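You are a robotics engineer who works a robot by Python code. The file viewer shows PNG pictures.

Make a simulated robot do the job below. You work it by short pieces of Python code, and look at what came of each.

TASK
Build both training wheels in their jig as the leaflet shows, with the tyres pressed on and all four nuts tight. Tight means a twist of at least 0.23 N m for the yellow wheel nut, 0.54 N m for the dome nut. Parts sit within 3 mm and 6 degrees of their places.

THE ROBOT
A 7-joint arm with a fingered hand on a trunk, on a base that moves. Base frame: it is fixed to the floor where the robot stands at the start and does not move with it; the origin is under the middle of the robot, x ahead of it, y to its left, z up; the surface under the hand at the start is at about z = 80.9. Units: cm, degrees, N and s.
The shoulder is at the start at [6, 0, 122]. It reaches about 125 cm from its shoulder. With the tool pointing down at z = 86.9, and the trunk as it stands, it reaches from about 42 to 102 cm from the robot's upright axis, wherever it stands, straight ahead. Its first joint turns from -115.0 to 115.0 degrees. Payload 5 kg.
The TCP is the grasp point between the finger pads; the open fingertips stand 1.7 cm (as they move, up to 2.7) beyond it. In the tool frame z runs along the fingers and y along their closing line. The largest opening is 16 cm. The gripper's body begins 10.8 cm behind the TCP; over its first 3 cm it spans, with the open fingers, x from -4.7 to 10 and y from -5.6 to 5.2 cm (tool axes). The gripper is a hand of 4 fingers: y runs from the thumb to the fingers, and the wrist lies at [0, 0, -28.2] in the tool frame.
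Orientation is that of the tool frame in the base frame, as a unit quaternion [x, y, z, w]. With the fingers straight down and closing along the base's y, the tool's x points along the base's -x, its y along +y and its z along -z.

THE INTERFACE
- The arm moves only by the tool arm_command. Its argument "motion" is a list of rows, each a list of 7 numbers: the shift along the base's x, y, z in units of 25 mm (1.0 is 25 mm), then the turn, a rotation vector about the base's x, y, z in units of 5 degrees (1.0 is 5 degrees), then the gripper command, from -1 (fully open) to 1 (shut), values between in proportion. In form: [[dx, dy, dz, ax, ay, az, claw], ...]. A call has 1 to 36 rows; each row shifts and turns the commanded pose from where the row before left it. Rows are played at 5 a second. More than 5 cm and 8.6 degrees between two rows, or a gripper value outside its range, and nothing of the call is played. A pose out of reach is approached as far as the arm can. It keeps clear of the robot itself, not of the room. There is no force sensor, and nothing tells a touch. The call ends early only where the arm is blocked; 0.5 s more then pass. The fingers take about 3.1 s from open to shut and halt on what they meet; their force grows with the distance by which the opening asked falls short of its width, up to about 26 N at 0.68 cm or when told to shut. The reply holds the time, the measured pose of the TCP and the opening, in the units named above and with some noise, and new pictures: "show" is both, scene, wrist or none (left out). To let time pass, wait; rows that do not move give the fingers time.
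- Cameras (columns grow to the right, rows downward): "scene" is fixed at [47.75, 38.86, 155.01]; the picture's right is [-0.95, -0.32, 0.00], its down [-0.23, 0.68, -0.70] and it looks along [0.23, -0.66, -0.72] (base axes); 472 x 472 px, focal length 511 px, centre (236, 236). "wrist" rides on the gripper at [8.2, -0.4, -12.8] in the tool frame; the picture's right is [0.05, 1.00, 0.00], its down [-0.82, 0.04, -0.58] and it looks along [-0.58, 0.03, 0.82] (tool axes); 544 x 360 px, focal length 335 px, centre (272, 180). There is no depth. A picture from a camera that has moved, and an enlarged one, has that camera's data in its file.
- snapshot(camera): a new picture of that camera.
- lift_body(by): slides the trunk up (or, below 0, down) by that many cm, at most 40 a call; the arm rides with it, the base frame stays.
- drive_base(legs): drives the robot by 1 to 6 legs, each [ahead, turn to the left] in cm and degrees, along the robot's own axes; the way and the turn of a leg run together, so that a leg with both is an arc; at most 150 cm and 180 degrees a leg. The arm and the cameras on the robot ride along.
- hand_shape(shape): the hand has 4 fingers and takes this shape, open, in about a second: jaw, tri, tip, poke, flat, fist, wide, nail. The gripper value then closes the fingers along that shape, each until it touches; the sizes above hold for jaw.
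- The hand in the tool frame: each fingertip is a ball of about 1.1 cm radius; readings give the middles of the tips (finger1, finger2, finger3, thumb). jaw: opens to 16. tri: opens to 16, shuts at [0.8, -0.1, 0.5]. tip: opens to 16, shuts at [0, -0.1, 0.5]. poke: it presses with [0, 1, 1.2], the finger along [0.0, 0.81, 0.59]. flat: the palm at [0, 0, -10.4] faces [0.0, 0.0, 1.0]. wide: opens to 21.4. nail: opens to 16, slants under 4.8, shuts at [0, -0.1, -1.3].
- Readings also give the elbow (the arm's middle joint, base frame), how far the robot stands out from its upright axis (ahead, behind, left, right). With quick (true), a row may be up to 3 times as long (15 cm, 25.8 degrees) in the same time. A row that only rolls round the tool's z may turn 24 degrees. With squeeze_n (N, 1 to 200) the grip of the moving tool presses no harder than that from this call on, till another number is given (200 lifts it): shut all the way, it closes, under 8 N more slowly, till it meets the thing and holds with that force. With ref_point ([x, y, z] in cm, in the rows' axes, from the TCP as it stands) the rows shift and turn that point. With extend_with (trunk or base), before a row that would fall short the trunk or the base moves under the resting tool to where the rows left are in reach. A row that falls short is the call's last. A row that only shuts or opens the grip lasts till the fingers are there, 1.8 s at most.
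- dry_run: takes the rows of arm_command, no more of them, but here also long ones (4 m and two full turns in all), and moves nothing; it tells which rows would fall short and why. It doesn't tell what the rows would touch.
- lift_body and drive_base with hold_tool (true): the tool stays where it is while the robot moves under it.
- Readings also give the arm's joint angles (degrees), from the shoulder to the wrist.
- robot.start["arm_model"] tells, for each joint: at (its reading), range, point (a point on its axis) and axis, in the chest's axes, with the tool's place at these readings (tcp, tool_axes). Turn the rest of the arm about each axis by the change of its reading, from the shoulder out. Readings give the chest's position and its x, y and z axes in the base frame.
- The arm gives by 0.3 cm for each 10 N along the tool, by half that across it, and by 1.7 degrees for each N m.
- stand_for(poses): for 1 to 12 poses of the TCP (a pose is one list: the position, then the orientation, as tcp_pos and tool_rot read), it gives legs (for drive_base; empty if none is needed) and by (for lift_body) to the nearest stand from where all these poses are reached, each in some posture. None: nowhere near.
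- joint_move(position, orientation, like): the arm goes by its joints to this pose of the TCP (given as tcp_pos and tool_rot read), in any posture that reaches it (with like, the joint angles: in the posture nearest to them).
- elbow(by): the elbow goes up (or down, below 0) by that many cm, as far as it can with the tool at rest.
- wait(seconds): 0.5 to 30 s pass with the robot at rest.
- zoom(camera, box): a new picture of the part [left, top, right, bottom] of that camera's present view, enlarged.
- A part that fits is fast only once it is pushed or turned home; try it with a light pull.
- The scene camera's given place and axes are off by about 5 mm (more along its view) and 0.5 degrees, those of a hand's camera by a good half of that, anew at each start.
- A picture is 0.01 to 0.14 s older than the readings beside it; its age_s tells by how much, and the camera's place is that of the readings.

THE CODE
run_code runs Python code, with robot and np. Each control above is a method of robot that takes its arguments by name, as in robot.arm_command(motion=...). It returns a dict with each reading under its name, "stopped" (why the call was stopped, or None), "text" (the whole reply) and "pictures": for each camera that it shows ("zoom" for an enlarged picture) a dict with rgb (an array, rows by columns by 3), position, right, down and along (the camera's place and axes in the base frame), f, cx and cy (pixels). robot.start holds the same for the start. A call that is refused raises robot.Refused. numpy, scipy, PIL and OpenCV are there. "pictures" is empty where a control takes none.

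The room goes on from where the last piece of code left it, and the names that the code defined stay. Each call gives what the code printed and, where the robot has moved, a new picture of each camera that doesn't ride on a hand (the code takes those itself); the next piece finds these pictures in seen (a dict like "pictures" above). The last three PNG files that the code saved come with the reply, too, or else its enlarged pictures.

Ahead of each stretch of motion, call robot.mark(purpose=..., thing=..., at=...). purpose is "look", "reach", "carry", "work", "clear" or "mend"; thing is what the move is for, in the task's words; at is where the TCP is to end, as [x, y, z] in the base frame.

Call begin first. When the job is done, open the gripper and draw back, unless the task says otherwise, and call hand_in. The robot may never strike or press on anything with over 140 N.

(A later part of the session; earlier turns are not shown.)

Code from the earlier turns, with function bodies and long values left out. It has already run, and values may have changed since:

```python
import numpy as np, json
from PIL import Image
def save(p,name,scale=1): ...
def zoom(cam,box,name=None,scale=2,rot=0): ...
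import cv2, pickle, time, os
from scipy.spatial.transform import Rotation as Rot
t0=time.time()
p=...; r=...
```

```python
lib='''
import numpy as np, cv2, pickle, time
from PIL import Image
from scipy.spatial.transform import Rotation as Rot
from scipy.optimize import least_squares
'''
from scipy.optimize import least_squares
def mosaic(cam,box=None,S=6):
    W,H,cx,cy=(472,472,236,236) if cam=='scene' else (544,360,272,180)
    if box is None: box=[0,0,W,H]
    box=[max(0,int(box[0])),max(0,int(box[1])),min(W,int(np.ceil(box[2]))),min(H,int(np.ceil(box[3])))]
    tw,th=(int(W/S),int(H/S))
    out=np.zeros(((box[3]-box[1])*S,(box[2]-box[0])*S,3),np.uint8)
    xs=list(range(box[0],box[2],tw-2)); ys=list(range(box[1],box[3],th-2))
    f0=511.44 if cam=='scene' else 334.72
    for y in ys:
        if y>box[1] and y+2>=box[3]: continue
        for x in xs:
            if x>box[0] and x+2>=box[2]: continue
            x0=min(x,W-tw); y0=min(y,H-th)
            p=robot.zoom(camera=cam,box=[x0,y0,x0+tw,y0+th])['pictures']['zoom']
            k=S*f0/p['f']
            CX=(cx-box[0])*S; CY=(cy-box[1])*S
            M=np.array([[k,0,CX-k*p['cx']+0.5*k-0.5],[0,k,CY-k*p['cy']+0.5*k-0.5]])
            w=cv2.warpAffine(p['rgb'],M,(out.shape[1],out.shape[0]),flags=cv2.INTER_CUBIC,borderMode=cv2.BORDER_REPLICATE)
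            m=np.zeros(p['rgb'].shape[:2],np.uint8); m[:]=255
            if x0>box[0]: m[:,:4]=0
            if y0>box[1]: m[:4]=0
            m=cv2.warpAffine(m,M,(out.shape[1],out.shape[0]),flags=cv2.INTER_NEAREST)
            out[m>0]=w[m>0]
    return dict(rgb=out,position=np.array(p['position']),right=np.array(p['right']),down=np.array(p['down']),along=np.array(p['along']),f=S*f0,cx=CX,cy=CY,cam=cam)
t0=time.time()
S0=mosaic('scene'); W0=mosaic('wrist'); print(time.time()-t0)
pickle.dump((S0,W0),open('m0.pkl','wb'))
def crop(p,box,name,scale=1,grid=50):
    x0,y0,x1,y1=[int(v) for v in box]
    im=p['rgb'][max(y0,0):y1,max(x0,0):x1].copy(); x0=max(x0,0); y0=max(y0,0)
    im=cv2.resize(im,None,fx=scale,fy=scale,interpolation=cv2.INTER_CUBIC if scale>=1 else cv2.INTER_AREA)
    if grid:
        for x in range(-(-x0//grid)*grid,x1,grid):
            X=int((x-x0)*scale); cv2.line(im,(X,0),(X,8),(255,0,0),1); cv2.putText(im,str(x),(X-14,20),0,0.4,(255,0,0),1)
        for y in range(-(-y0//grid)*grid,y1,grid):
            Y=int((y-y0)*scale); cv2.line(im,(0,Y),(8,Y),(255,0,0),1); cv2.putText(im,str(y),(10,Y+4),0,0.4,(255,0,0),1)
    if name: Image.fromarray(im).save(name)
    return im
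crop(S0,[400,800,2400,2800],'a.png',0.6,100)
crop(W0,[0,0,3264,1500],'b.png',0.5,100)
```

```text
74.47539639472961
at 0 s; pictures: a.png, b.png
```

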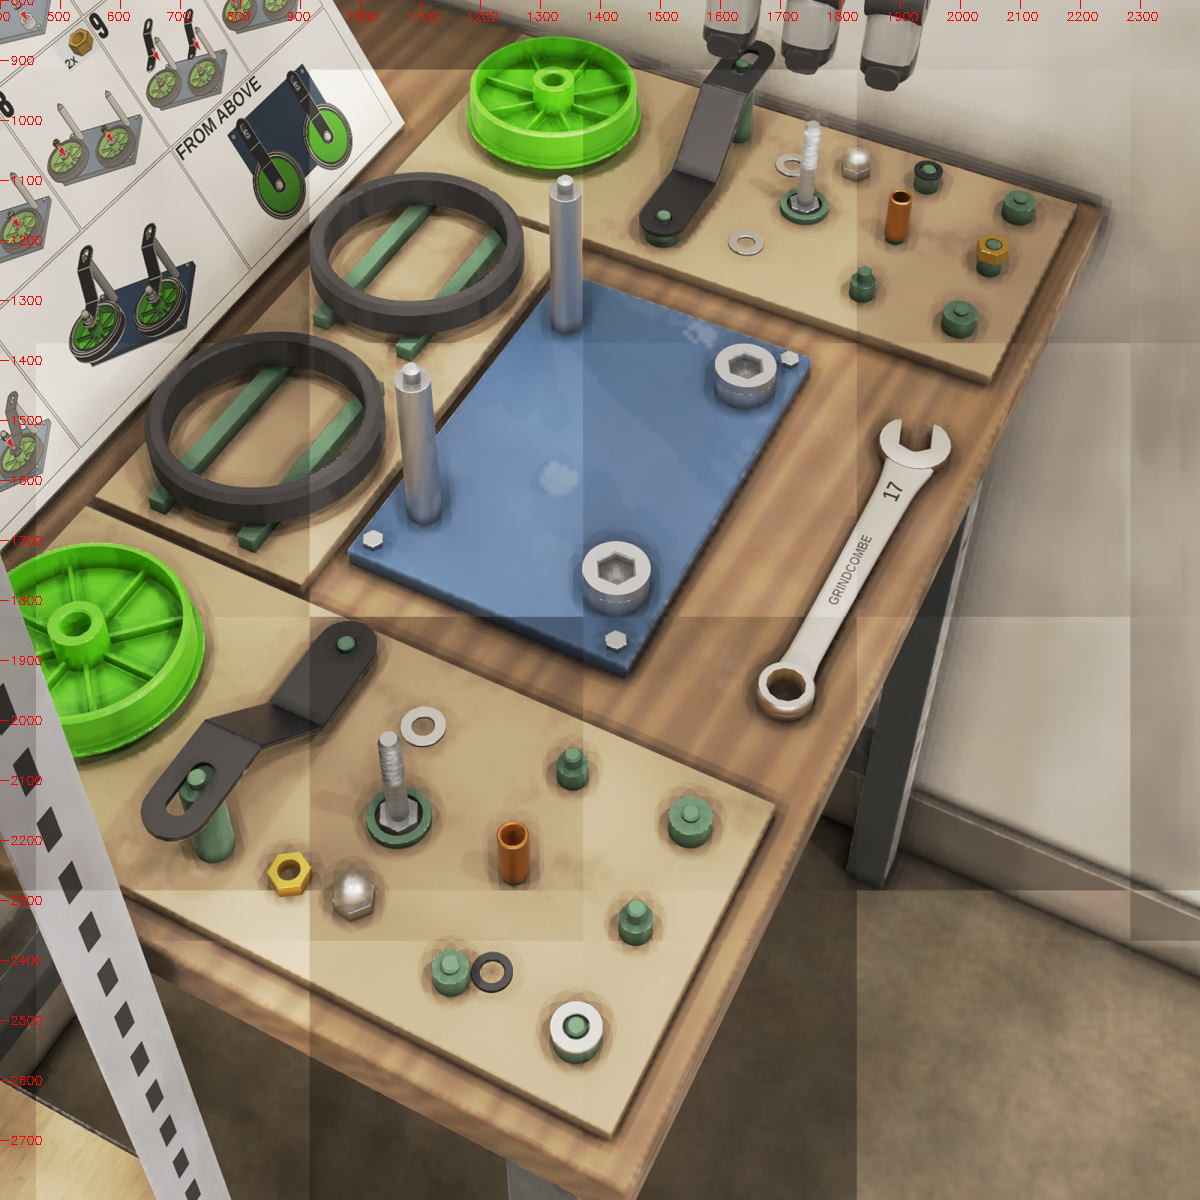

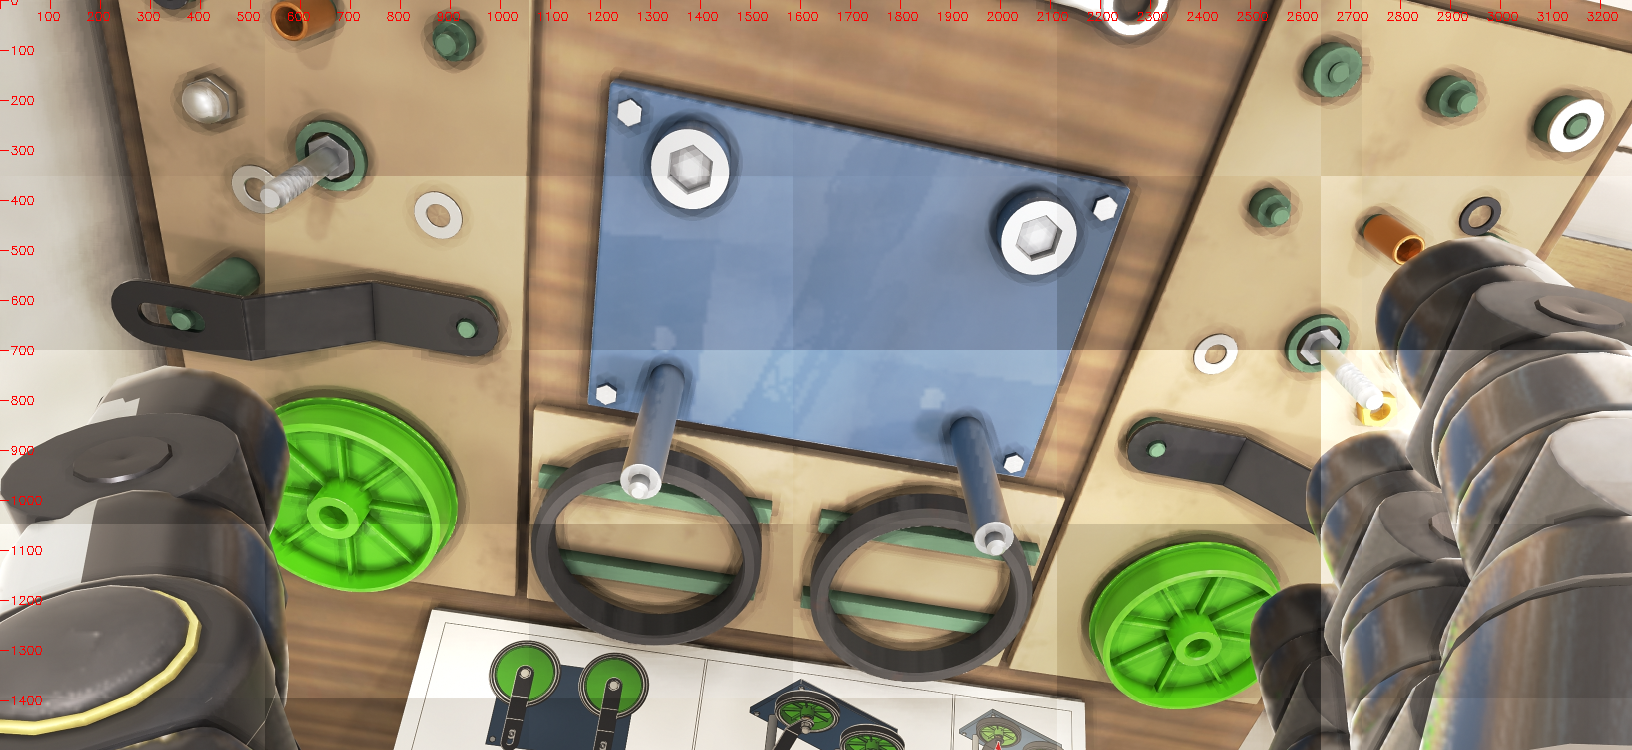

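```python
def proj(p,X):
    X=np.atleast_2d(np.array(X,float))-p['position']
    z=X@p['along']; return np.stack([p['cx']+p['f']*(X@p['right'])/z,p['cy']+p['f']*(X@p['down'])/z],-1)
def ray(p,uv):
    d=p['along']+p['right']*(uv[0]-p['cx'])/p['f']+p['down']*(uv[1]-p['cy'])/p['f']; return d/np.linalg.norm(d)
def onz(p,uv,z):
    d=ray(p,uv); return p['position']+d*(z-p['position'][2])/d[2]
def tri(obs):
    A=np.zeros((3,3)); b=np.zeros(3)
    for p,uv in obs:
        d=ray(p,uv); M=np.eye(3)-np.outer(d,d); A+=M; b+=M@p['position']
    X=np.linalg.solve(A,b)
    e=[np.linalg.norm(np.cross(X-p['position'],ray(p,uv))) for p,uv in obs]
    return X,e
F={'sockR':((1641,1413),(1380,337)),'sockL':((1425,1749),(2076,475)),'scrR':((1715,1397),(1258,225)),'scrL':((1425,1866),(2208,417)),'scrL2':((1021,1698),(2026,927)),
'postR':((1340,1100),(1279,982)),'postL':((1085,1413),(1991,1093)),'wR1':((1641,1204),(876,430)),'wR2':((1718,1075),(512,375)),'wL1':((1104,2009),(2430,707)),'wL2':((1360,2509),(3152,250)),
'kL':((1218,2419),(2959,431)),'boltR':((1753,1008),(541,397)),'boltL':((1046,2030),(2748,804)),'slR':((1899,1125),(578,41)),'slL':((1253,2187),(2819,499)),
'brRlo':((1505,1158),(932,659)),'brRhi':((1637,908),(362,643)),'brLlo':((975,1872),(2314,899)),'whR':((1320,930),(664,1034)),'whL':((523,1835),(2397,1298)),
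'pgR1':((1838,1252),(897,89)),'pgL1':((1353,2052),(2560,429)),'pgL2':((1550,2153),(2677,145)),'pgL3':((1460,2310),(2933,204))}
for k,(a,b) in F.items():
    X,e=tri([(S0,a),(W0,b)]); print(k,X,np.round(e,2))
def sheet(items,name,half=50,scale=2,cols=8):
    tiles=[]
    for lab,p,uv in items:
        im=p['rgb']; M=np.array([[scale,0,(half-uv[0]+0.5)*scale-0.5],[0,scale,(half-uv[1]+0.5)*scale-0.5]],float)
        t=cv2.warpAffine(im,M,(int(2*half*scale),int(2*half*scale)),flags=cv2.INTER_CUBIC)
        c=int(half*scale); cv2.drawMarker(t,(c,c),(255,0,0),cv2.MARKER_CROSS,9,1); cv2.putText(t,lab,(2,12),0,0.45,(255,0,0),1); tiles.append(t)
    while len(tiles)%cols: tiles.append(np.zeros_like(tiles[0]))
    Image.fromarray(np.vstack([np.hstack(tiles[i:i+cols]) for i in range(0,len(tiles),cols)])).save(name)
sheet([(k,S0,v[0]) for k,v in F.items()],'a.png',60,1.6,7); sheet([(k,W0,v[1]) for k,v in F.items()],'b.png',80,1.2,7)
```

```text
sockR [ 63.405 -31.655  81.435] [0.41 0.41]
sockL [ 65.546 -15.364  82.058] [0.41 0.41]
scrR [ 61.468 -34.512  80.098] [0.45 0.45]
scrL [ 64.442 -12.181  80.786] [0.43 0.43]
scrL2 [ 78.497 -14.178  80.728] [0.3 0.3]
postR [ 74.746 -33.21   90.794] [0.2 0.2]
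postL [ 76.711 -16.979  91.255] [0.26 0.26]
wR1 [ 66.918 -44.386  79.017] [0.4 0.4]
wR2 [ 66.268 -53.34   78.367] [0.44 0.44]
wL1 [71.625 -4.696 80.455] [0.4 0.4]
wL2 [59.448  7.474 81.943] [0.46 0.46]
kL [63.926  5.845 80.616] [0.45 0.45]
boltR [ 64.43  -49.139  85.305] [0.34 0.34]
boltL [70.664  0.286 87.143] [0.35 0.35]
slR [ 58.181 -47.951  82.387] [0.55 0.55]
slL [64.658  1.095 83.948] [0.45 0.45]
brRlo [ 72.017 -43.303  80.762] [0.3 0.3]
brRhi [ 70.756 -55.597  83.867] [0.17 0.17]
brLlo [76.566 -6.923 81.95 ] [0.34 0.34]
whR [ 82.367 -51.549  82.871] [0.16 0.16]
whL [88.187 -2.297 84.57 ] [0.31 0.31]
pgR1 [ 58.937 -41.92   81.143] [0.52 0.52]
pgL1 [63.891 -4.518 82.378] [0.48 0.48]
pgL2 [57.933 -3.655 81.778] [0.48 0.48]
pgL3 [58.679  1.894 82.517] [0.47 0.47]
at 0 s; pictures: a.png, b.png
```

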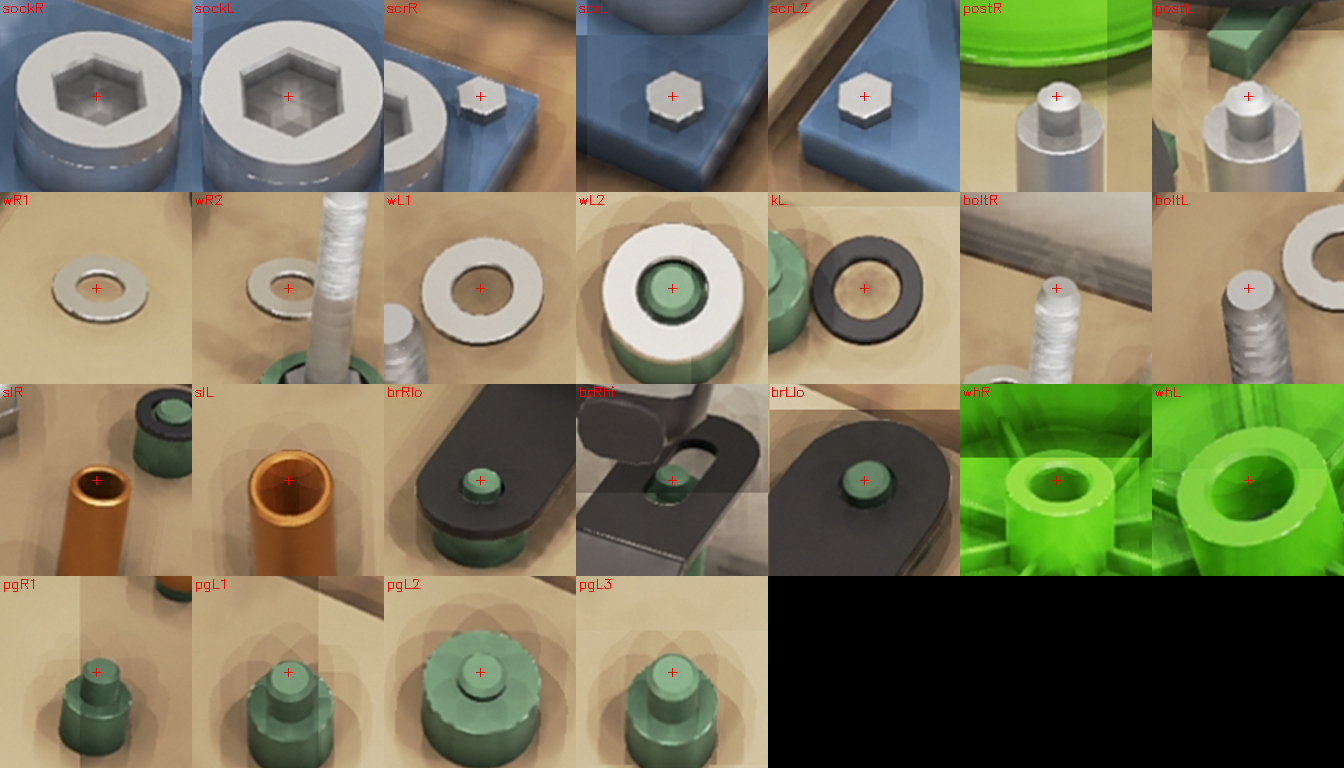

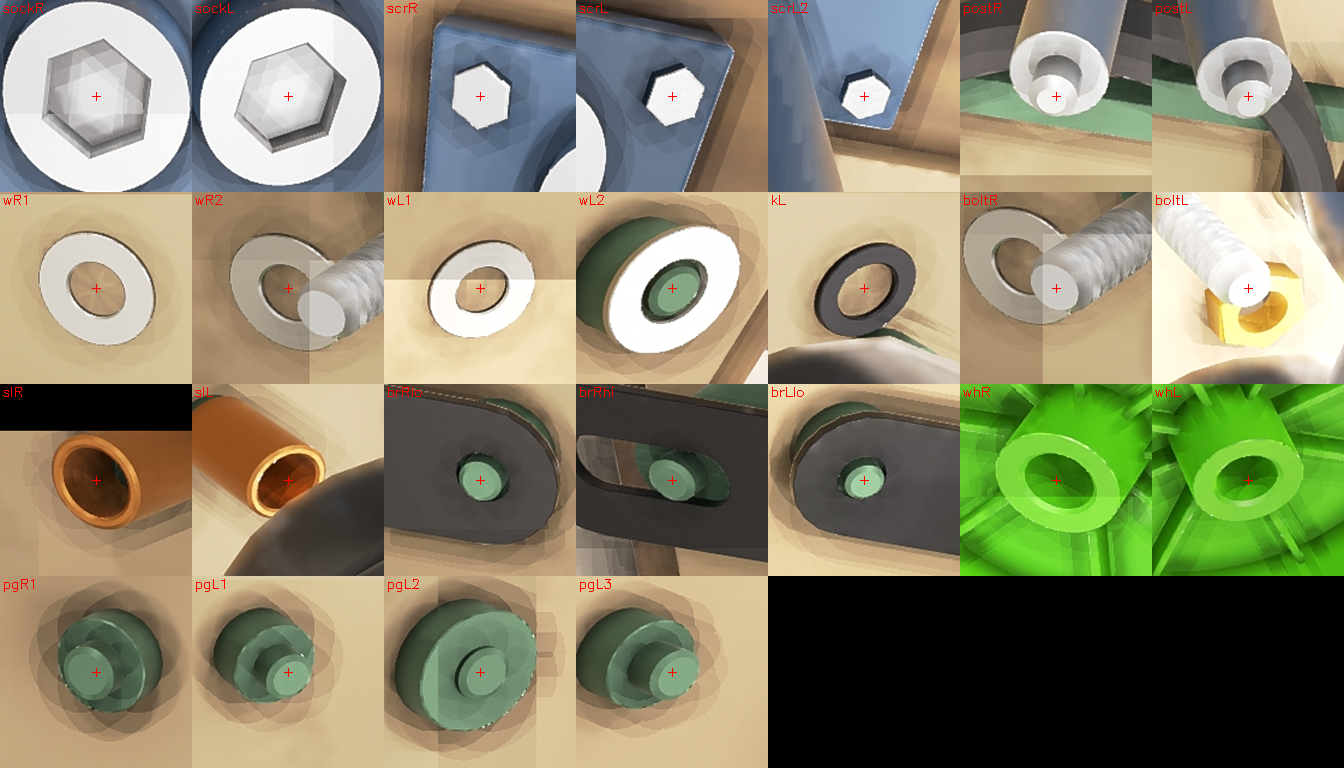

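```python
from scipy.ndimage import map_coordinates, gaussian_filter1d
def samp(im,pts):
    pts=np.asarray(pts); sh=pts.shape[:-1]
    mx=(pts[...,0]-0.5).astype(np.float32).reshape(1,-1); my=(pts[...,1]-0.5).astype(np.float32).reshape(1,-1)
    n=mx.shape[1]; out=[]
    for i in range(0,n,30000):
        out.append(cv2.remap(im,mx[:,i:i+30000],my[:,i:i+30000],cv2.INTER_LINEAR,borderMode=cv2.BORDER_REPLICATE)[0])
    return np.vstack(out).reshape(sh+(3,)).astype(float)
def edgefit(p,model,x0,search=(6,3,2),prior=None,sig=0.8,pol=0):
    """model(x)-> (pts3d Nx3, tangent-neighbour pts Nx3). returns x, rms, edge pts"""
    x=np.array(x0,float)
    for s in search:
        A,B=model(x); a=proj(p,A); t=proj(p,B)-a; t/=np.linalg.norm(t,axis=1)[:,None]; n=np.stack([t[:,1],-t[:,0]],1)
        ds=np.arange(-s-2,s+2.01,0.25)
        prof=0
        for tt in (-1,0,1):
            prof=prof+samp(p['rgb'],a[:,None]+n[:,None]*ds[None,:,None]+tt*t[:,None])/3
        g=gaussian_filter1d(prof,sig/0.25,axis=1,order=1)
        gm=np.linalg.norm(g,axis=2)
        if pol: gm=gm*((g.sum(2)*pol)>0)
        gm=gm*np.exp(-0.5*(ds/(1.3*s))**2)[None]**0.5; gm[:,np.abs(ds)>s]=0
        j=gm.argmax(1); w=gm.max(1); w=np.minimum(1,w/(np.median(w)+1e-9))
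        e=a+n*ds[j][:,None]
        def res(x):
            r=((proj(p,model(x)[0])-e)*n).sum(1)*w
            return r if prior is None else np.r_[r,prior(x)]
        o=least_squares(res,x,loss='cauchy',f_scale=max(0.7,s/5)); x=o.x
    return x,np.median(np.abs(o.fun)),e
def circ(c,r,ang):
    return np.array(c)[None]+r*np.stack([np.cos(ang),np.sin(ang),0*ang],1)
def fitcircle(p,c0,r0,arc=None,search=(6,3,2),fixr=False,pol=0,n=72):
    ang=np.radians(np.linspace(0,360,n,endpoint=False) if arc is None else np.concatenate([np.linspace(a,b,max(6,int(n*(b-a)/360))) for a,b in arc]))
    def model(x):
        r=r0 if fixr else x[2]
        return circ([x[0],x[1],c0[2]],r,ang),circ([x[0],x[1],c0[2]],r,ang+0.01)
    x,rms,e=edgefit(p,model,[c0[0],c0[1]]+([] if fixr else [r0]),search,pol=pol)
    c=np.array([x[0],x[1],c0[2]]); r=r0 if fixr else x[2]
    return dict(c=c,r=r,uv=proj(p,c)[0],rms=rms,e=e,poly=proj(p,circ(c,r,np.radians(np.arange(0,361,6)))),p=p)
def fitsheet(fits,name,size=190,cols=7,pad=1.35):
    tiles=[]
    for lab,f in fits:
        uv=f['uv']; half=max(25,np.abs(f['poly']-uv).max()*pad); sc=size/2/half
        M=np.array([[sc,0,(half-uv[0]+0.5)*sc-0.5],[0,sc,(half-uv[1]+0.5)*sc-0.5]],float)
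        t=cv2.warpAffine(f['p']['rgb'],M,(size,size),flags=cv2.INTER_CUBIC)
        for q in f['poly'][::2 if len(f['poly'])>40 else 1]:
            Q=((q-uv+half)*sc-0.5)*16; cv2.circle(t,(int(Q[0]),int(Q[1])),14,(255,0,0),-1,cv2.LINE_AA,4)
        cv2.putText(t,lab,(2,12),0,0.45,(255,0,255),1); tiles.append(t)
    cols=min(cols,len(tiles))
    while len(tiles)%cols: tiles.append(np.zeros_like(tiles[0]))
    Image.fromarray(np.vstack([np.hstack(tiles[i:i+cols]) for i in range(0,len(tiles),cols)])).save(name)
R0={'sockR':1.85,'sockL':1.85,'postR':.33,'postL':.33,'wR1':1.1,'wR2':1.1,'wL1':1.1,'wL2':1.2,'kL':.95,'boltR':.4,'boltL':.4,'slR':.68,'slL':.68,'brRlo':.36,'brRhi':.36,'brLlo':.36,'whR':1.25,'whL':1.25,'pgR1':.36,'pgL1':.36,'pgL2':.36,'pgL3':.36,'scrR':.52,'scrL':.52,'scrL2':.52}
OB={}; fs=[];fw=[]
for k,(a,b) in F.items():
    X,e=tri([(S0,a),(W0,b)])
    f1=fitcircle(S0,onz(S0,a,X[2]),R0[k],search=(5,3,2)); f2=fitcircle(W0,onz(W0,b,X[2]),R0[k],search=(6,3,2))
    fs.append((k,f1)); fw.append((k,f2)); print(k,f1['uv']-a,round(f1['r'],3),round(f1['rms'],2),f2['uv']-b,round(f2['r'],3),round(f2['rms'],2))
fitsheet(fs,'a.png'); fitsheet(fw,'b.png')
```

```text
sockR [ 1.831 -4.433] 1.722 0.21 [0.311 3.055] 1.772 0.01
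sockL [ 2.459 -2.743] 1.712 0.14 [1.581 2.233] 1.746 0.03
scrR [ 1.361 -0.158] 0.527 0.43 [0.961 1.094] 0.534 0.7
scrL [1.568 0.254] 0.522 0.27 [3.086 1.071] 0.518 0.62
scrL2 [ 0.591 -0.293] 0.526 0.45 [2.05  1.384] 0.526 0.43
postR [2.12  0.814] 0.449 0.14 [-2.068 -1.029] 0.437 0.19
postL [0.56  1.856] 0.441 0.13 [1.737 2.925] 0.45 0.12
wR1 [2.888 0.07 ] 1.092 0.24 [0.754 1.466] 1.137 0.25
wR2 [ 3.908 -0.553] 1.127 0.23 [1.459 4.579] 1.149 0.23
wL1 [1.552 1.028] 1.086 0.25 [1.682 2.109] 1.102 0.24
wL2 [0.681 2.006] 1.089 0.24 [1.744 2.525] 1.099 0.18
kL [1.883 1.314] 0.925 0.22 [0.481 1.931] 0.944 0.47
boltR [ 2.407 -0.499] 0.384 0.04 [-1.164 -0.492] 0.402 0.01
boltL [1.607 1.23 ] 0.378 0.02 [1.996 0.347] 0.399 0.16
slR [3.178 3.62 ] 0.522 0.07 [-0.825 -3.441] 0.641 0.53
slL [0.085 1.421] 0.612 0.37 [0.348 1.579] 0.548 0.29
brRlo [1.172 0.747] 0.43 0.02 [0.365 0.877] 0.438 0.04
brRhi [ 0.512 -2.884] 0.417 0.11 [0.171 0.369] 0.431 0.03
brLlo [ 1.677 -0.038] 0.417 0.04 [0.402 1.44 ] 0.424 0.23
whR [2.665 1.763] 1.333 0.23 [1.781 2.717] 1.377 0.21
whL [2.74 3.59] 1.303 0.23 [0.08  0.434] 1.314 0.19
pgR1 [ 3.203 -0.451] 0.423 0.04 [-6.064  1.206] 0.437 0.08
pgL1 [1.166 2.773] 0.335 0.27 [0.991 3.772] 0.426 0.15
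pgL2 [1.436 3.065] 0.391 0.35 [1.82  0.936] 0.408 0.27
pgL3 [0.677 3.141] 0.42 0.09 [2.196 2.665] 0.421 0.06
at 0 s; pictures: a.png, b.png
```

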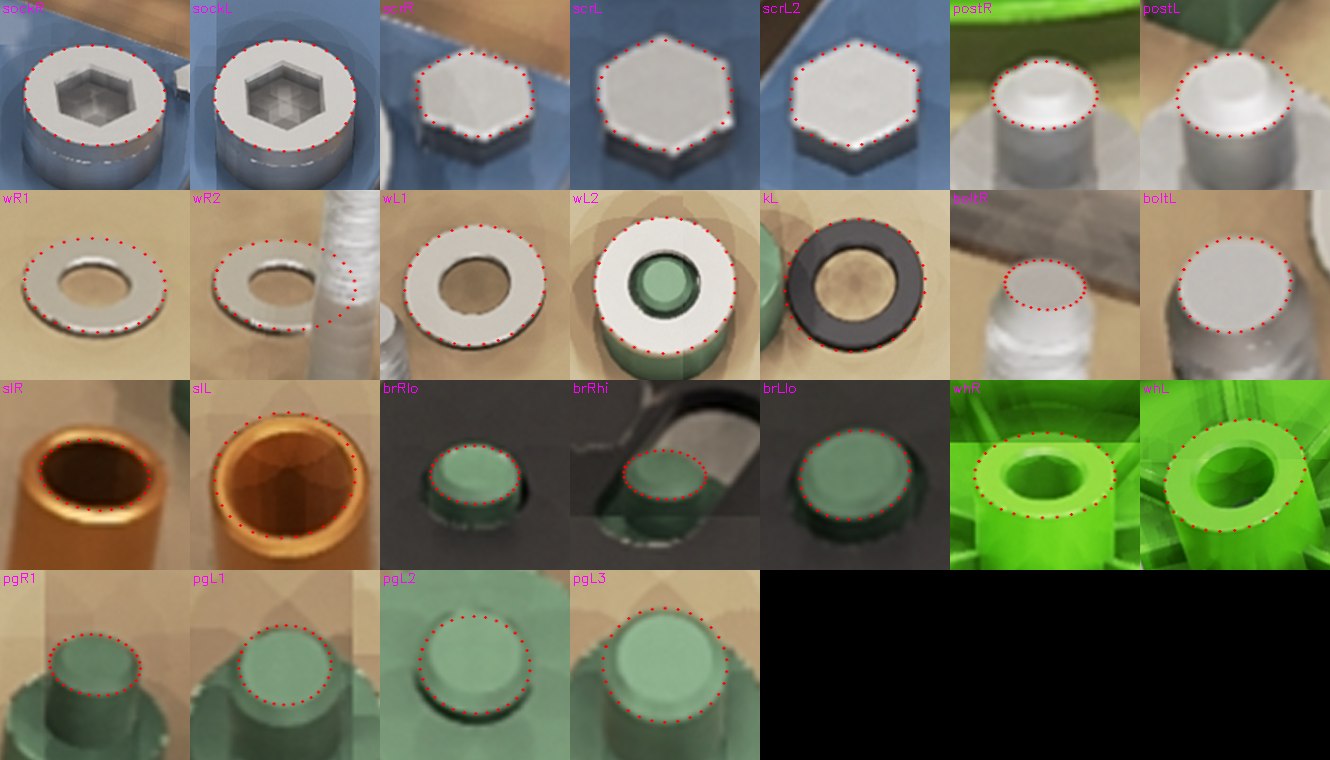

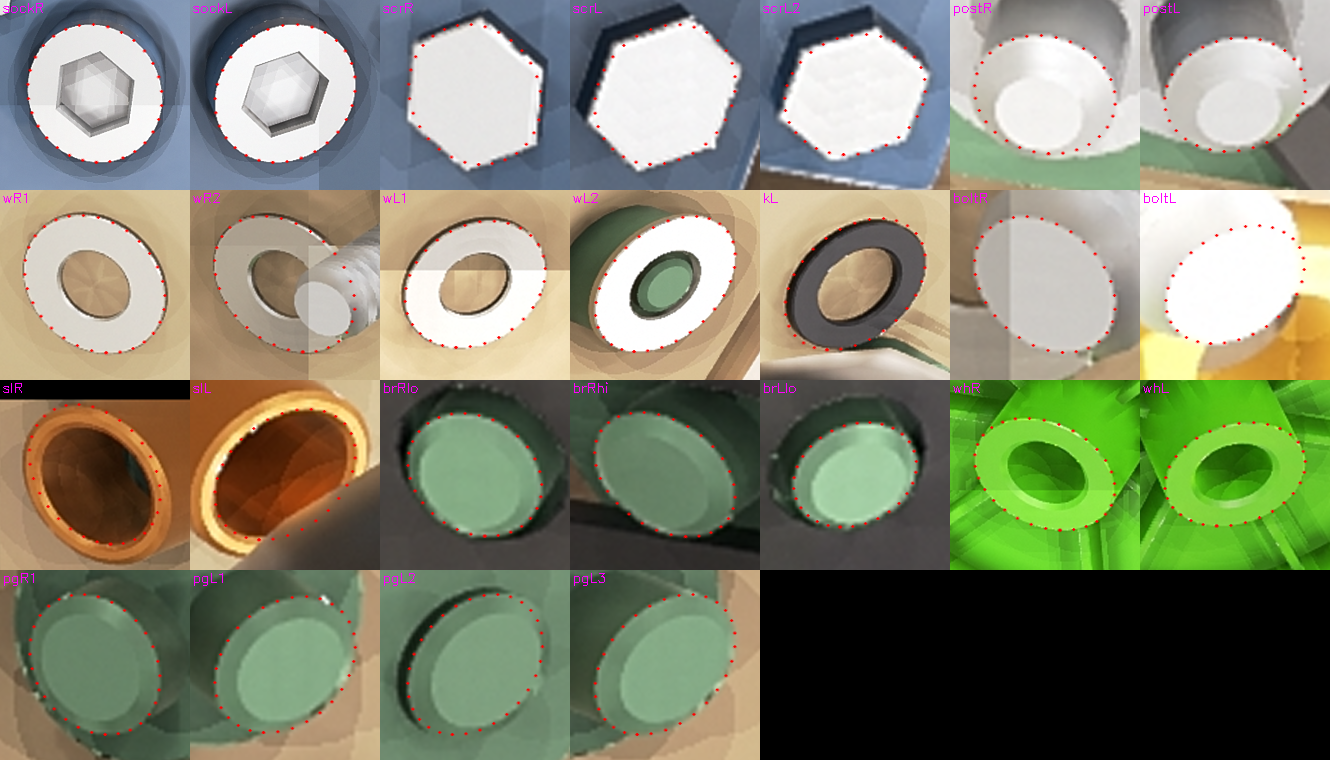

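```python
def corr(p,d):
    Rm=np.stack([p['right'],p['down'],p['along']],1); U,_,Vt=np.linalg.svd(Rm); Rm=U@Vt
    pos=p['position']+Rm@d[:3]; Rm=Rm@Rot.from_rotvec(np.radians(d[3:6])).as_matrix()
    q=dict(p); q.update(position=pos,right=Rm[:,0],down=Rm[:,1],along=Rm[:,2]); return q
def meta(p): return {k:v for k,v in p.items() if k!='rgb'}
VIEWS={'S':meta(S0),'W0':meta(W0)}
OBS=[]
bad={'slR':4,'slL':4,'pgL1':2,'pgL2':2,'postR':1.5,'postL':1.5}
for (k,f1),(_,f2) in zip(fs,fw):
    OBS.append(('S',k,f1['uv'],bad.get(k,0.8))); OBS.append(('W0',k,f2['uv'],bad.get(k,0.8)))
PT={k:tri([(S0,a),(W0,b)])[0] for k,(a,b) in F.items()}
EQ=[('sockR','sockL'),('scrR','scrL'),('scrL','scrL2'),('postR','postL'),('wR1','wR2'),('wR1','wL1'),('boltR','boltL'),('slR','slL'),('brRlo','brLlo'),('whR','whL'),('pgR1','pgL1')]
DS=np.zeros(6); DW=np.zeros(6); DV={}
def BA(sp=0.04,sr=0.05,extra=None,verbose=True):
    global DS,DW
    ks=list(PT); vs=[v for v in VIEWS if v!='S']
    x0=np.r_[DS,DW,np.concatenate([DV.get(v,np.zeros(6)) for v in vs]),np.concatenate([PT[k] for k in ks])]
    o0=12+6*len(vs)
    byv={v:[o for o in OBS if o[0]==v] for v in VIEWS}
    idx={v:np.array([ks.index(o[1]) for o in byv[v]],int) for v in VIEWS}
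    uvs={v:np.array([o[2] for o in byv[v]]).reshape(-1,2) for v in VIEWS}; sg={v:np.array([o[3] for o in byv[v]]) for v in VIEWS}
    def res(x,split=False):
        P=x[o0:].reshape(-1,3); r={}
        for v in VIEWS:
            if len(idx[v])==0: continue
            c=corr(VIEWS[v],x[:6]) if v=='S' else corr(corr(VIEWS[v],x[12+6*vs.index(v):18+6*vs.index(v)]),x[6:12])
            r[v]=((proj(c,P[idx[v]])-uvs[v])/sg[v][:,None])
        if split: return r
        rr=[v.ravel() for v in r.values()]
        rr=[np.sign(a)*np.sqrt(2*4*(np.sqrt(1+a*a/4)-1)) for a in rr]
        rr+=[x[:6]/[.35,.35,.7,.35,.35,.35],x[6:12]/[.2,.2,.3,.2,.2,.2],(x[12:o0].reshape(-1,6)/[sp,sp,sp,sr,sr,sr]).ravel()]
        rr.append(np.array([(P[ks.index(a),2]-P[ks.index(b),2])/0.02 for a,b in EQ]))
        if extra: rr.append(np.array(extra({k:P[i] for i,k in enumerate(ks)})))
        return np.concatenate(rr)
    o=least_squares(res,x0,x_scale=0.1); x=o.x
    DS=x[:6]; DW=x[6:12]
    for i,v in enumerate(vs): DV[v]=x[12+6*i:18+6*i]
    for i,k in enumerate(ks): PT[k]=x[o0+3*i:o0+3*i+3]
    C=np.sqrt(np.diag(np.linalg.pinv(o.jac.T@o.jac)))
    if verbose:
        print('cost',o.cost,'DS',DS,'DW',DW,'\n sd',C[:12]); r=res(x,True)
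        for v in r:
            print(v,'rms',np.sqrt((r[v]**2).mean()).round(2),DV.get(v),[(byv[v][i][1],r[v][i].round(1)) for i in range(len(r[v])) if np.abs(r[v][i]).max()>3])
    return {k:C[o0+3*i:o0+3*i+3] for i,k in enumerate(ks)}
sd=BA()
for k in PT: print(k,PT[k],sd[k])
print(np.linalg.norm(PT['sockR']-PT['sockL']),np.linalg.norm((PT['sockR']-PT['postR'])[:2]))
```

```text
cost 3.7699509594852496 DS [ 0.175 -0.029 -0.254  0.294  0.494 -0.23 ] DW [ 0.008  0.034  0.113 -0.034  0.096  0.075] 
 sd [0.261 0.268 0.573 0.094 0.141 0.154 0.198 0.182 0.258 0.144 0.139 0.142]
S rms 0.22 None []
W0 rms 0.13 [ 0.     0.001  0.002 -0.002  0.006  0.005] []
sockR [ 62.613 -31.281  83.361] [0.261 0.246 0.445]
sockL [ 64.851 -15.526  83.361] [0.26  0.211 0.445]
scrR [ 60.711 -34.021  81.949] [0.259 0.261 0.457]
scrL [ 63.792 -12.352  81.95 ] [0.257 0.215 0.457]
scrL2 [ 77.576 -14.318  81.953] [0.327 0.226 0.457]
postR [ 73.619 -32.836  92.246] [0.304 0.255 0.385]
postL [ 75.867 -17.086  92.245] [0.307 0.217 0.385]
wR1 [ 65.806 -43.258  81.447] [0.287 0.324 0.464]
wR2 [ 65.02  -51.393  81.449] [0.293 0.386 0.465]
wL1 [70.928 -4.998 81.447] [0.288 0.242 0.463]
wL2 [59.019  7.106 82.637] [0.247 0.296 0.454]
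kL [63.415  5.441 81.37 ] [0.259 0.289 0.464]
boltR [ 63.309 -47.56   87.88 ] [0.276 0.351 0.415]
boltL [70.043 -0.086 87.88 ] [0.276 0.261 0.415]
slR [ 57.307 -46.679  84.664] [0.27  0.359 0.453]
slL [64.149  0.737 84.665] [0.265 0.272 0.452]
brRlo [ 70.795 -42.294  82.964] [0.306 0.317 0.453]
brRhi [ 69.222 -53.323  86.959] [0.311 0.405 0.433]
brLlo [75.769 -7.232 82.962] [0.312 0.239 0.453]
whR [ 80.556 -49.911  85.348] [0.37  0.379 0.441]
whL [87.267 -2.643 85.346] [0.384 0.269 0.441]
pgR1 [ 58.184 -41.197  83.18 ] [0.259 0.305 0.449]
pgL1 [63.366 -4.794 83.183] [0.256 0.239 0.449]
pgL2 [57.456 -3.926 82.588] [0.243 0.239 0.455]
pgL3 [58.24   1.585 83.249] [0.243 0.263 0.447]
15.913401376408645 11.116219090009578
at 0 s; pictures: none, as the robot has not moved
```

```python
def ex(P): return [(np.linalg.norm(P['sockR']-P['sockL'])-16.0)/0.08]
sd=BA(extra=ex)
for k in PT: print(k,PT[k])
SC=corr(S0,DS); WC=corr(W0,DW)
crop(S0,[0,600,1000,2832],'a.png',0.5,100)
crop(S0,[1500,0,2832,2832],'b.png',0.4,200)
crop(W0,[2000,0,3264,2160],'c.png',0.5,100)
```

```text
cost 3.913882389027637 DS [ 0.13   0.045 -0.488  0.294  0.489 -0.234] DW [-0.025  0.031  0.1   -0.033  0.093  0.068] 
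 sd [0.248 0.23  0.371 0.094 0.141 0.154 0.188 0.182 0.256 0.144 0.139 0.142]
S rms 0.22 None []
W0 rms 0.14 [-0.001  0.001  0.002 -0.002  0.006  0.004] []
sockR [ 62.654 -31.341  83.188]
sockL [ 64.9   -15.521  83.189]
scrR [ 60.746 -34.091  81.771]
scrL [ 63.836 -12.335  81.772]
scrL2 [ 77.675 -14.308  81.775]
postR [ 73.705 -32.899  92.11 ]
postL [ 75.96  -17.086  92.11 ]
wR1 [ 65.863 -43.366  81.267]
wR2 [ 65.074 -51.535  81.268]
wL1 [71.    -4.952 81.266]
wL2 [59.043  7.2   82.461]
kL [63.457  5.528 81.188]
boltR [ 63.355 -47.686  87.726]
boltL [70.111 -0.02  87.726]
slR [ 57.329 -46.802  84.497]
slL [64.194  0.806 84.497]
brRlo [ 70.871 -42.397  82.79 ]
brRhi [ 69.294 -53.473  86.799]
brLlo [75.86  -7.194 82.788]
whR [ 80.673 -50.045  85.182]
whL [87.404 -2.585 85.181]
pgR1 [ 58.209 -41.296  83.006]
pgL1 [63.408 -4.747 83.01 ]
pgL2 [57.474 -3.877 82.413]
pgL3 [58.261  1.657 83.076]
at 0 s; pictures: a.png, b.png, c.png
```

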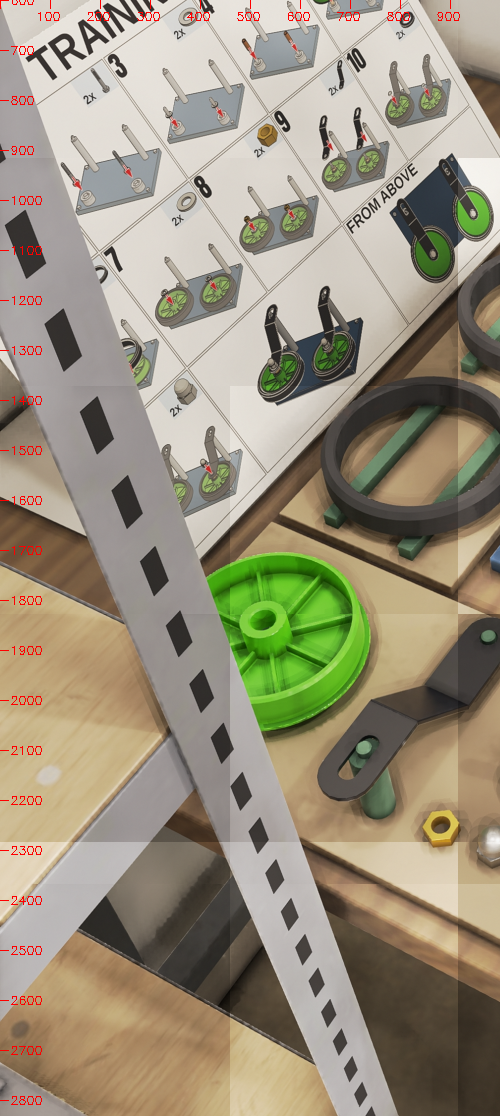

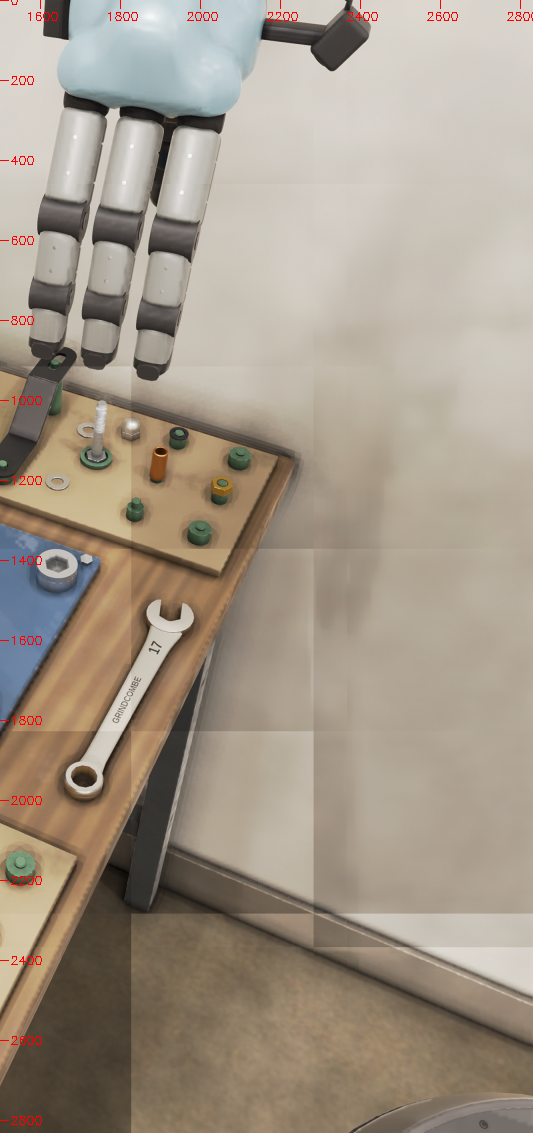

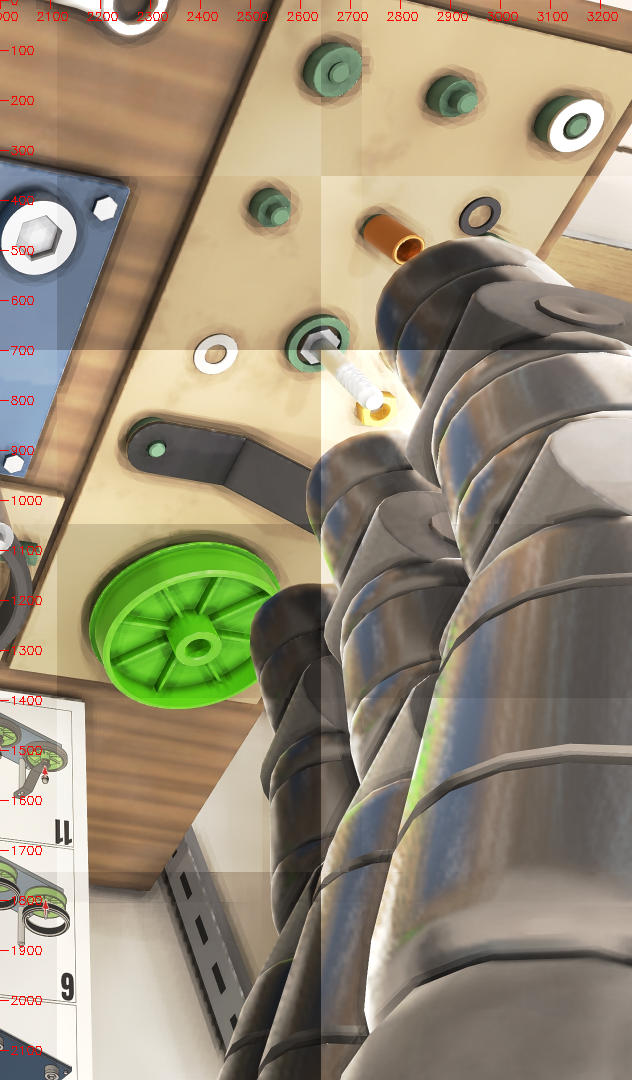

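```python
print('wall floor',onz(SC,(2000,2222),0),onz(SC,(2800,2597),0))
print('table leg foot',onz(SC,(1875,2278),0))
for nm,uv in [('cornerR',(2232,1148)),('cornerL',(1455,2790)),('leftedge',(640,2370))]: print(nm,onz(SC,uv,80.2))
for nm,uv in [('matR corner',(2190,1152)),('matR c2',(2048,1422)),('matL',(1690,2140)),('matL2',(1420,2682))]: print(nm,onz(SC,uv,81.05))
sl=[(50,1090),(125,1280),(193,1450),(253,1603),(308,1742),(357,1868),(402,1983),(443,2086),(482,2182),(517,2270),(549,2352),(579,2428)]
D=np.array([ray(SC,u) for u in sl]); h=np.linalg.norm(D[:,:2],axis=1); t=D[:,2]/h; print(np.diff(t),D[:,:2]/h[:,None])
for pitch in(4,5,5.5):
    dist=pitch/abs(np.diff(t).mean()); print(pitch,SC['position'][:2]+D[0,:2]/h[0]*dist, SC['position'][2]+t[0]*dist)
print('table far-left corner',onz(WC,(2300,1782),80.2),onz(WC,(2510,1440),80.2))
# far upright
d=ray(WC,(2395,1880)); print(d, [WC['position']+d*(y-WC['position'][1])/d[1] for y in (5,8,10,12)])
print('leaflet bottom',onz(WC,(865,1218),80.3),onz(WC,(2168,1403),80.3), 'top', tri([(SC,(651,288)),(WC,(600,2500))]))
for nm,uv in [('ring',(1710,1943)),('open',(1925,1530))]: print(nm,onz(SC,uv,80.9))
print(tri([(SC,(1710,1943)),(WC,(2258,8))]))
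print('tyres',onz(SC,(1093,1205),84.5),onz(SC,(840,1500),84.5),onz(WC,(1290,1115),84.5),onz(WC,(1843,1195),84.5))
```

```text
wall floor [ 43.479 -56.719   0.   ] [  0.056 -48.705   0.   ]
table leg foot [ 49.416 -50.999   0.   ]
cornerR [ 45.975 -54.953  80.2  ]
cornerL [54.971 12.008 80.2  ]
leftedge [78.577  8.697 80.2  ]
matR corner [ 47.445 -53.139  81.05 ]
matR c2 [ 49.888 -37.335  81.05 ]
matL [54.182 -6.406 81.05 ]
matL2 [56.478 10.17  81.05 ]
[-0.094 -0.095 -0.095 -0.095 -0.095 -0.095 -0.094 -0.095 -0.094 -0.095 -0.095] [[ 0.744 -0.668]
 [ 0.744 -0.668]
 [ 0.744 -0.668]
 [ 0.744 -0.668]
 [ 0.744 -0.668]
 [ 0.744 -0.668]
 [ 0.744 -0.668]
 [ 0.744 -0.668]
 [ 0.744 -0.668]
 [ 0.744 -0.668]
 [ 0.744 -0.668]
 [ 0.744 -0.668]]
4 [78.915 10.969] 125.06078068292096
5 [86.767  3.918] 117.49417899658765
5.5 [90.693  0.393] 113.71087815342099
table far-left corner [116.722   3.183  80.2  ] [97.76   5.703 80.2  ]
[ 0.773  0.374 -0.513] [array([115.414,   5.   ,  85.248]), array([121.611,   8.   ,  81.138]), array([125.743,  10.   ,  78.397]), array([129.874,  12.   ,  75.657])]
leaflet bottom [ 90.648 -48.091  80.3  ] [96.514 -6.252 80.3  ] top (array([102.895, -46.56 , 109.471]), [np.float64(0.7900677888485906), np.float64(0.7900677888486379)])
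ring [ 55.347 -13.029  80.9  ]
open [ 52.821 -31.191  80.9  ]
(array([ 55.426, -12.982,  80.978]), [np.float64(0.08751631016070127), np.float64(0.08751631016069196)])
tyres [ 83.147 -33.403  84.5  ] [ 85.211 -17.84   84.5  ] [ 82.919 -34.089  84.5  ] [ 84.944 -18.769  84.5  ]
at 0 s; pictures: none, as the robot has not moved
```

```python
def hexpts(c,af,th,edges=range(6),n=8):
    A=[];B=[]
    for i in edges:
        a=np.radians(th+60*i); nn=np.array([np.cos(a),np.sin(a),0]); tt=np.array([-np.sin(a),np.cos(a),0])
        for s in np.linspace(-.75,.75,n):
            q=np.array(c)+nn*af/2+tt*s*af/2/np.sqrt(3); A.append(q); B.append(q+tt*0.01)
    return np.array(A),np.array(B)
def fithex(p,c0,af0,th0,edges=range(6),search=(5,3,2),fixaf=False,fixc=False):
    pr=lambda x:np.array([(x[2]-af0)*(300 if fixaf else 1),(x[0]-c0[0])*(300 if fixc else .1),(x[1]-c0[1])*(300 if fixc else .1)])
    x,rms,e=edgefit(p,lambda x:hexpts([x[0],x[1],c0[2]],x[2],x[3],edges),[c0[0],c0[1],af0,th0],search,prior=pr)
    c=np.array([x[0],x[1],c0[2]])
    return dict(c=c,af=x[2],th=x[3],uv=proj(p,c)[0],rms=rms,poly=proj(p,hexpts(c,x[2],x[3],n=5)[0]),p=p)
def topview(p,c,half=2.0,size=400):
    # rectified view on plane z=c[2]; x up, y left
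    g=(np.arange(size)+0.5)/size*2*half-half
    X=c[0]-g[:,None]+0*g[None]; Y=c[1]-g[None]+0*g[:,None]
    uv=proj(p,np.stack([X.ravel(),Y.ravel(),np.full(X.size,c[2])],1)).reshape(size,size,2)
    im=cv2.remap(p['rgb'],(uv[...,0]-.5).astype(np.float32),(uv[...,1]-.5).astype(np.float32),cv2.INTER_CUBIC)
    cv2.drawMarker(im,(size//2,size//2),(255,0,0),cv2.MARKER_CROSS,11,1); return im
def grid(ims,name,cols=4):
    ims=list(ims)
    h=max(i.shape[0] for i in ims); w=max(i.shape[1] for i in ims)
    ims=[np.pad(i,((0,h-i.shape[0]),(0,w-i.shape[1]),(0,0))) for i in ims]
    cols=min(cols,len(ims))
    while len(ims)%cols: ims.append(np.zeros_like(ims[0]))
    Image.fromarray(np.vstack([np.hstack(ims[i:i+cols]) for i in range(0,len(ims),cols)])).save(name)
ims=[]
for p in (SC,WC):
    for c in (PT['sockL'],PT['sockR'],np.r_[PT['boltL'][:2],81.75],np.r_[PT['boltR'][:2],81.75]): ims.append(topview(p,c,2,340))
grid(ims,'a.png')
```

```text
at 0 s; pictures: a.png
```

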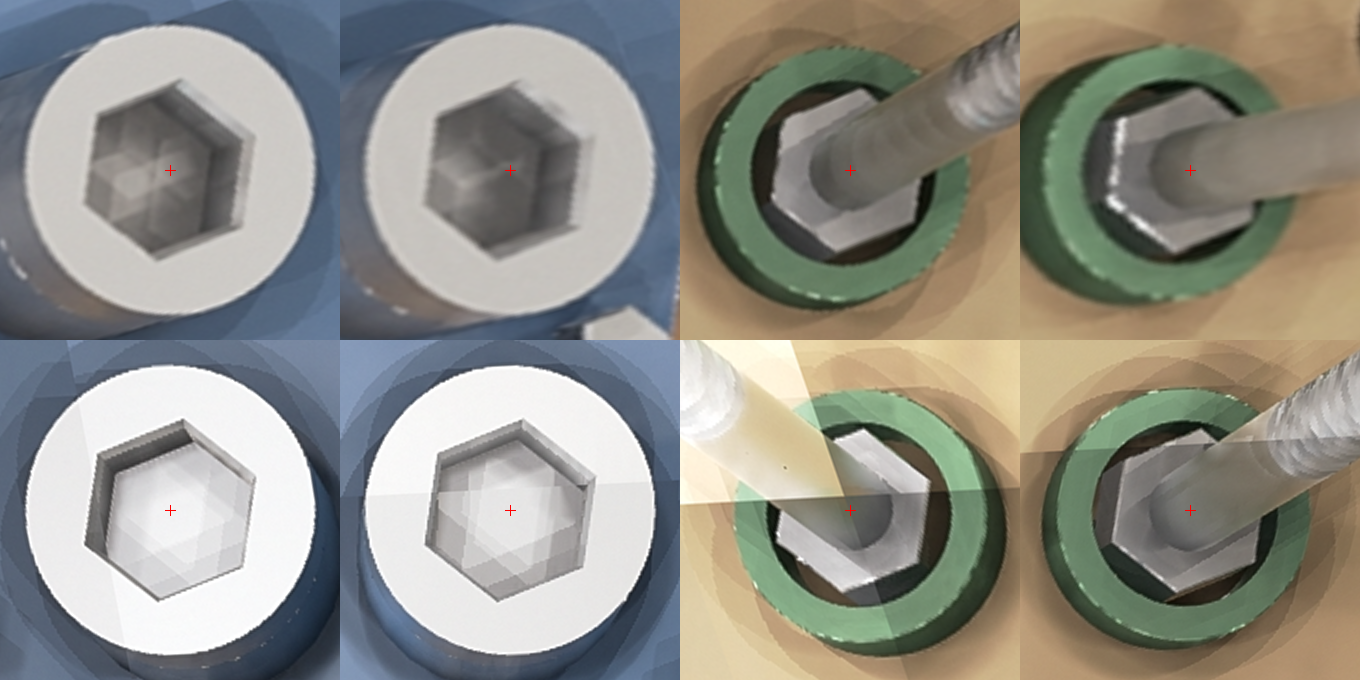

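```python
RT0=Rot.from_quat([0,1,0,0])
def Rz(psi): return Rot.from_euler('z',psi,degrees=True)
class St: pass
C=St(); C.p=np.array([58.25,-26.25,115.72]); C.psi=0.0; C.g=-1.0; C.tilt=np.zeros(3); C.last=None; C.log=[]
def yawof(q):
    M=(Rot.from_quat(q)*RT0.inv()).as_matrix(); y=np.degrees(np.arctan2(M[1,0]-M[0,1],M[0,0]+M[1,1]))
    y=y+360*np.round((C.psi-y)/360); return y,np.degrees([-M[1,2],M[0,2]])
def report(r,quiet=False):
    C.last=r; y,t=yawof(r['tool_rot']); C.log.append((r['t'],C.p.copy(),C.psi,C.g,r['tcp_pos'],r['tool_rot'],r['width']))
    if not quiet: print(f"t={r['t']} cmd={C.p} psi={C.psi:.1f} err={np.array(r['tcp_pos'])-C.p} dpsi={y-C.psi:.2f} tilt={t.round(2)} w={r['width']} j={r['joint angles']}", ('STOP '+str(r['stopped'])) if r['stopped'] else '')
def gw(w): return float(np.clip(1-w/8,-1,1))
def play(poses,quiet=False,**kw):
    """poses: list of (p,psi,g) absolute"""
    r=None
    for i in range(0,len(poses),36):
        rows=[]; p,psi=C.p.copy(),C.psi
        for q,a,g in poses[i:i+36]:
            rows.append([*map(float,(np.array(q)-p)/2.5),0,0,float((a-psi)/5),float(g)]); p,psi=np.array(q,float),a
        r=robot.arm_command(motion=rows,**kw); C.p,C.psi,C.g=p,psi,g
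        report(r,quiet or (i+36<len(poses) and not r['stopped']))
        if r['stopped']: print(r['text']); raise RuntimeError('stopped')
    return r
def path(wps,v=3.5,w=8.0,blend=2.5,p0=None,psi0=None,g0=None,minrows=1):
    """wps: list of (p,psi,g) (None keeps). corner-rounded, eased"""
    P=[np.r_[C.p if p0 is None else p0,C.psi if psi0 is None else psi0,C.g if g0 is None else g0]]
    for q,a,g in wps:
        l=P[-1]; P.append(np.r_[l[:3] if q is None else q,l[3] if a is None else a,l[4] if g is None else g])
    P=np.array(P,float); pts=[P[0]]
    for i in range(1,len(P)-1):
        d0=np.linalg.norm(P[i,:3]-P[i-1,:3]); d1=np.linalg.norm(P[i+1,:3]-P[i,:3])
        b=min(blend,d0/2,d1/2)
        if b<1e-3: pts.append(P[i]); continue
        A=P[i]+(P[i-1]-P[i])*b/d0; B=P[i]+(P[i+1]-P[i])*b/d1
        for t in np.linspace(0,1,9): pts.append((1-t)**2*A+2*t*(1-t)*P[i]+t*t*B)
    pts.append(P[-1]); pts=np.array(pts); d=np.diff(pts,axis=0)
    cost=np.maximum(np.linalg.norm(d[:,:3],axis=1)/v,np.abs(d[:,3])/w)+1e-9; s=np.r_[0,np.cumsum(cost)]; T=s[-1]
    n=max(minrows,int(np.ceil(T+(1.5 if T>1.2 else 0))))
    wt=np.ones(n)
    if n>=4: wt[0]=0.55; wt[-1]=0.35; wt[-2]=0.7
    elif n==3: wt[-1]=0.6
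    ss=np.cumsum(wt)/wt.sum()*T
    out=np.stack([np.interp(ss,s,pts[:,k]) for k in range(5)],1); out[-1]=P[-1]
    return [(o[:3],o[3],o[4]) for o in out]
def go(p=None,psi=None,w=None,v=3.5,quiet=False,minrows=1,**kw):
    return play(path([(p,psi,None if w is None else gw(w))],v=v,minrows=minrows),quiet,**kw)
def mark(purpose,thing,at): robot.mark(purpose=purpose,thing=thing,at=[round(float(a),2) for a in at])
tgt=np.r_[PT['boltR'][:2],96]
mark('reach','right bolt',np.r_[PT['boltR'][:2],86])
r=robot.hand_shape(shape='tip'); print(r['text'])
```

```text
t: 0.9
tcp_pos: [58.3, -26.28, 115.62]
tool_rot: [0.0, 1.0, 0.0, 0.0]
width: 16.0
shape: tip
fingertips: [[3.03, 12.23, -1.43], [-0.01, 8.96, 0.73], [-2.95, 12.28, -1.36], [0.02, -9.29, 0.4]]
joint angles: [47.2, 18.9, 24.5, 109.7, -9.6, 53.4, -108.0]
elbow: [20.85, -13.34, 168.1]
trunk travel left (down, up): [-57.5, 41.5]
robot x, y, heading: [-0.15, -0.16, 0.1]
stands out: [64.5, 31.0, 35.0, 37.1]
chest position: [0.03, -0.02, 122.03]
chest axes: [[1.0, 0.0, -0.0001], [0.0, 1.0, 0.0], [0.0001, 0.0, 1.0]]
at 1 s; pictures: scene
```

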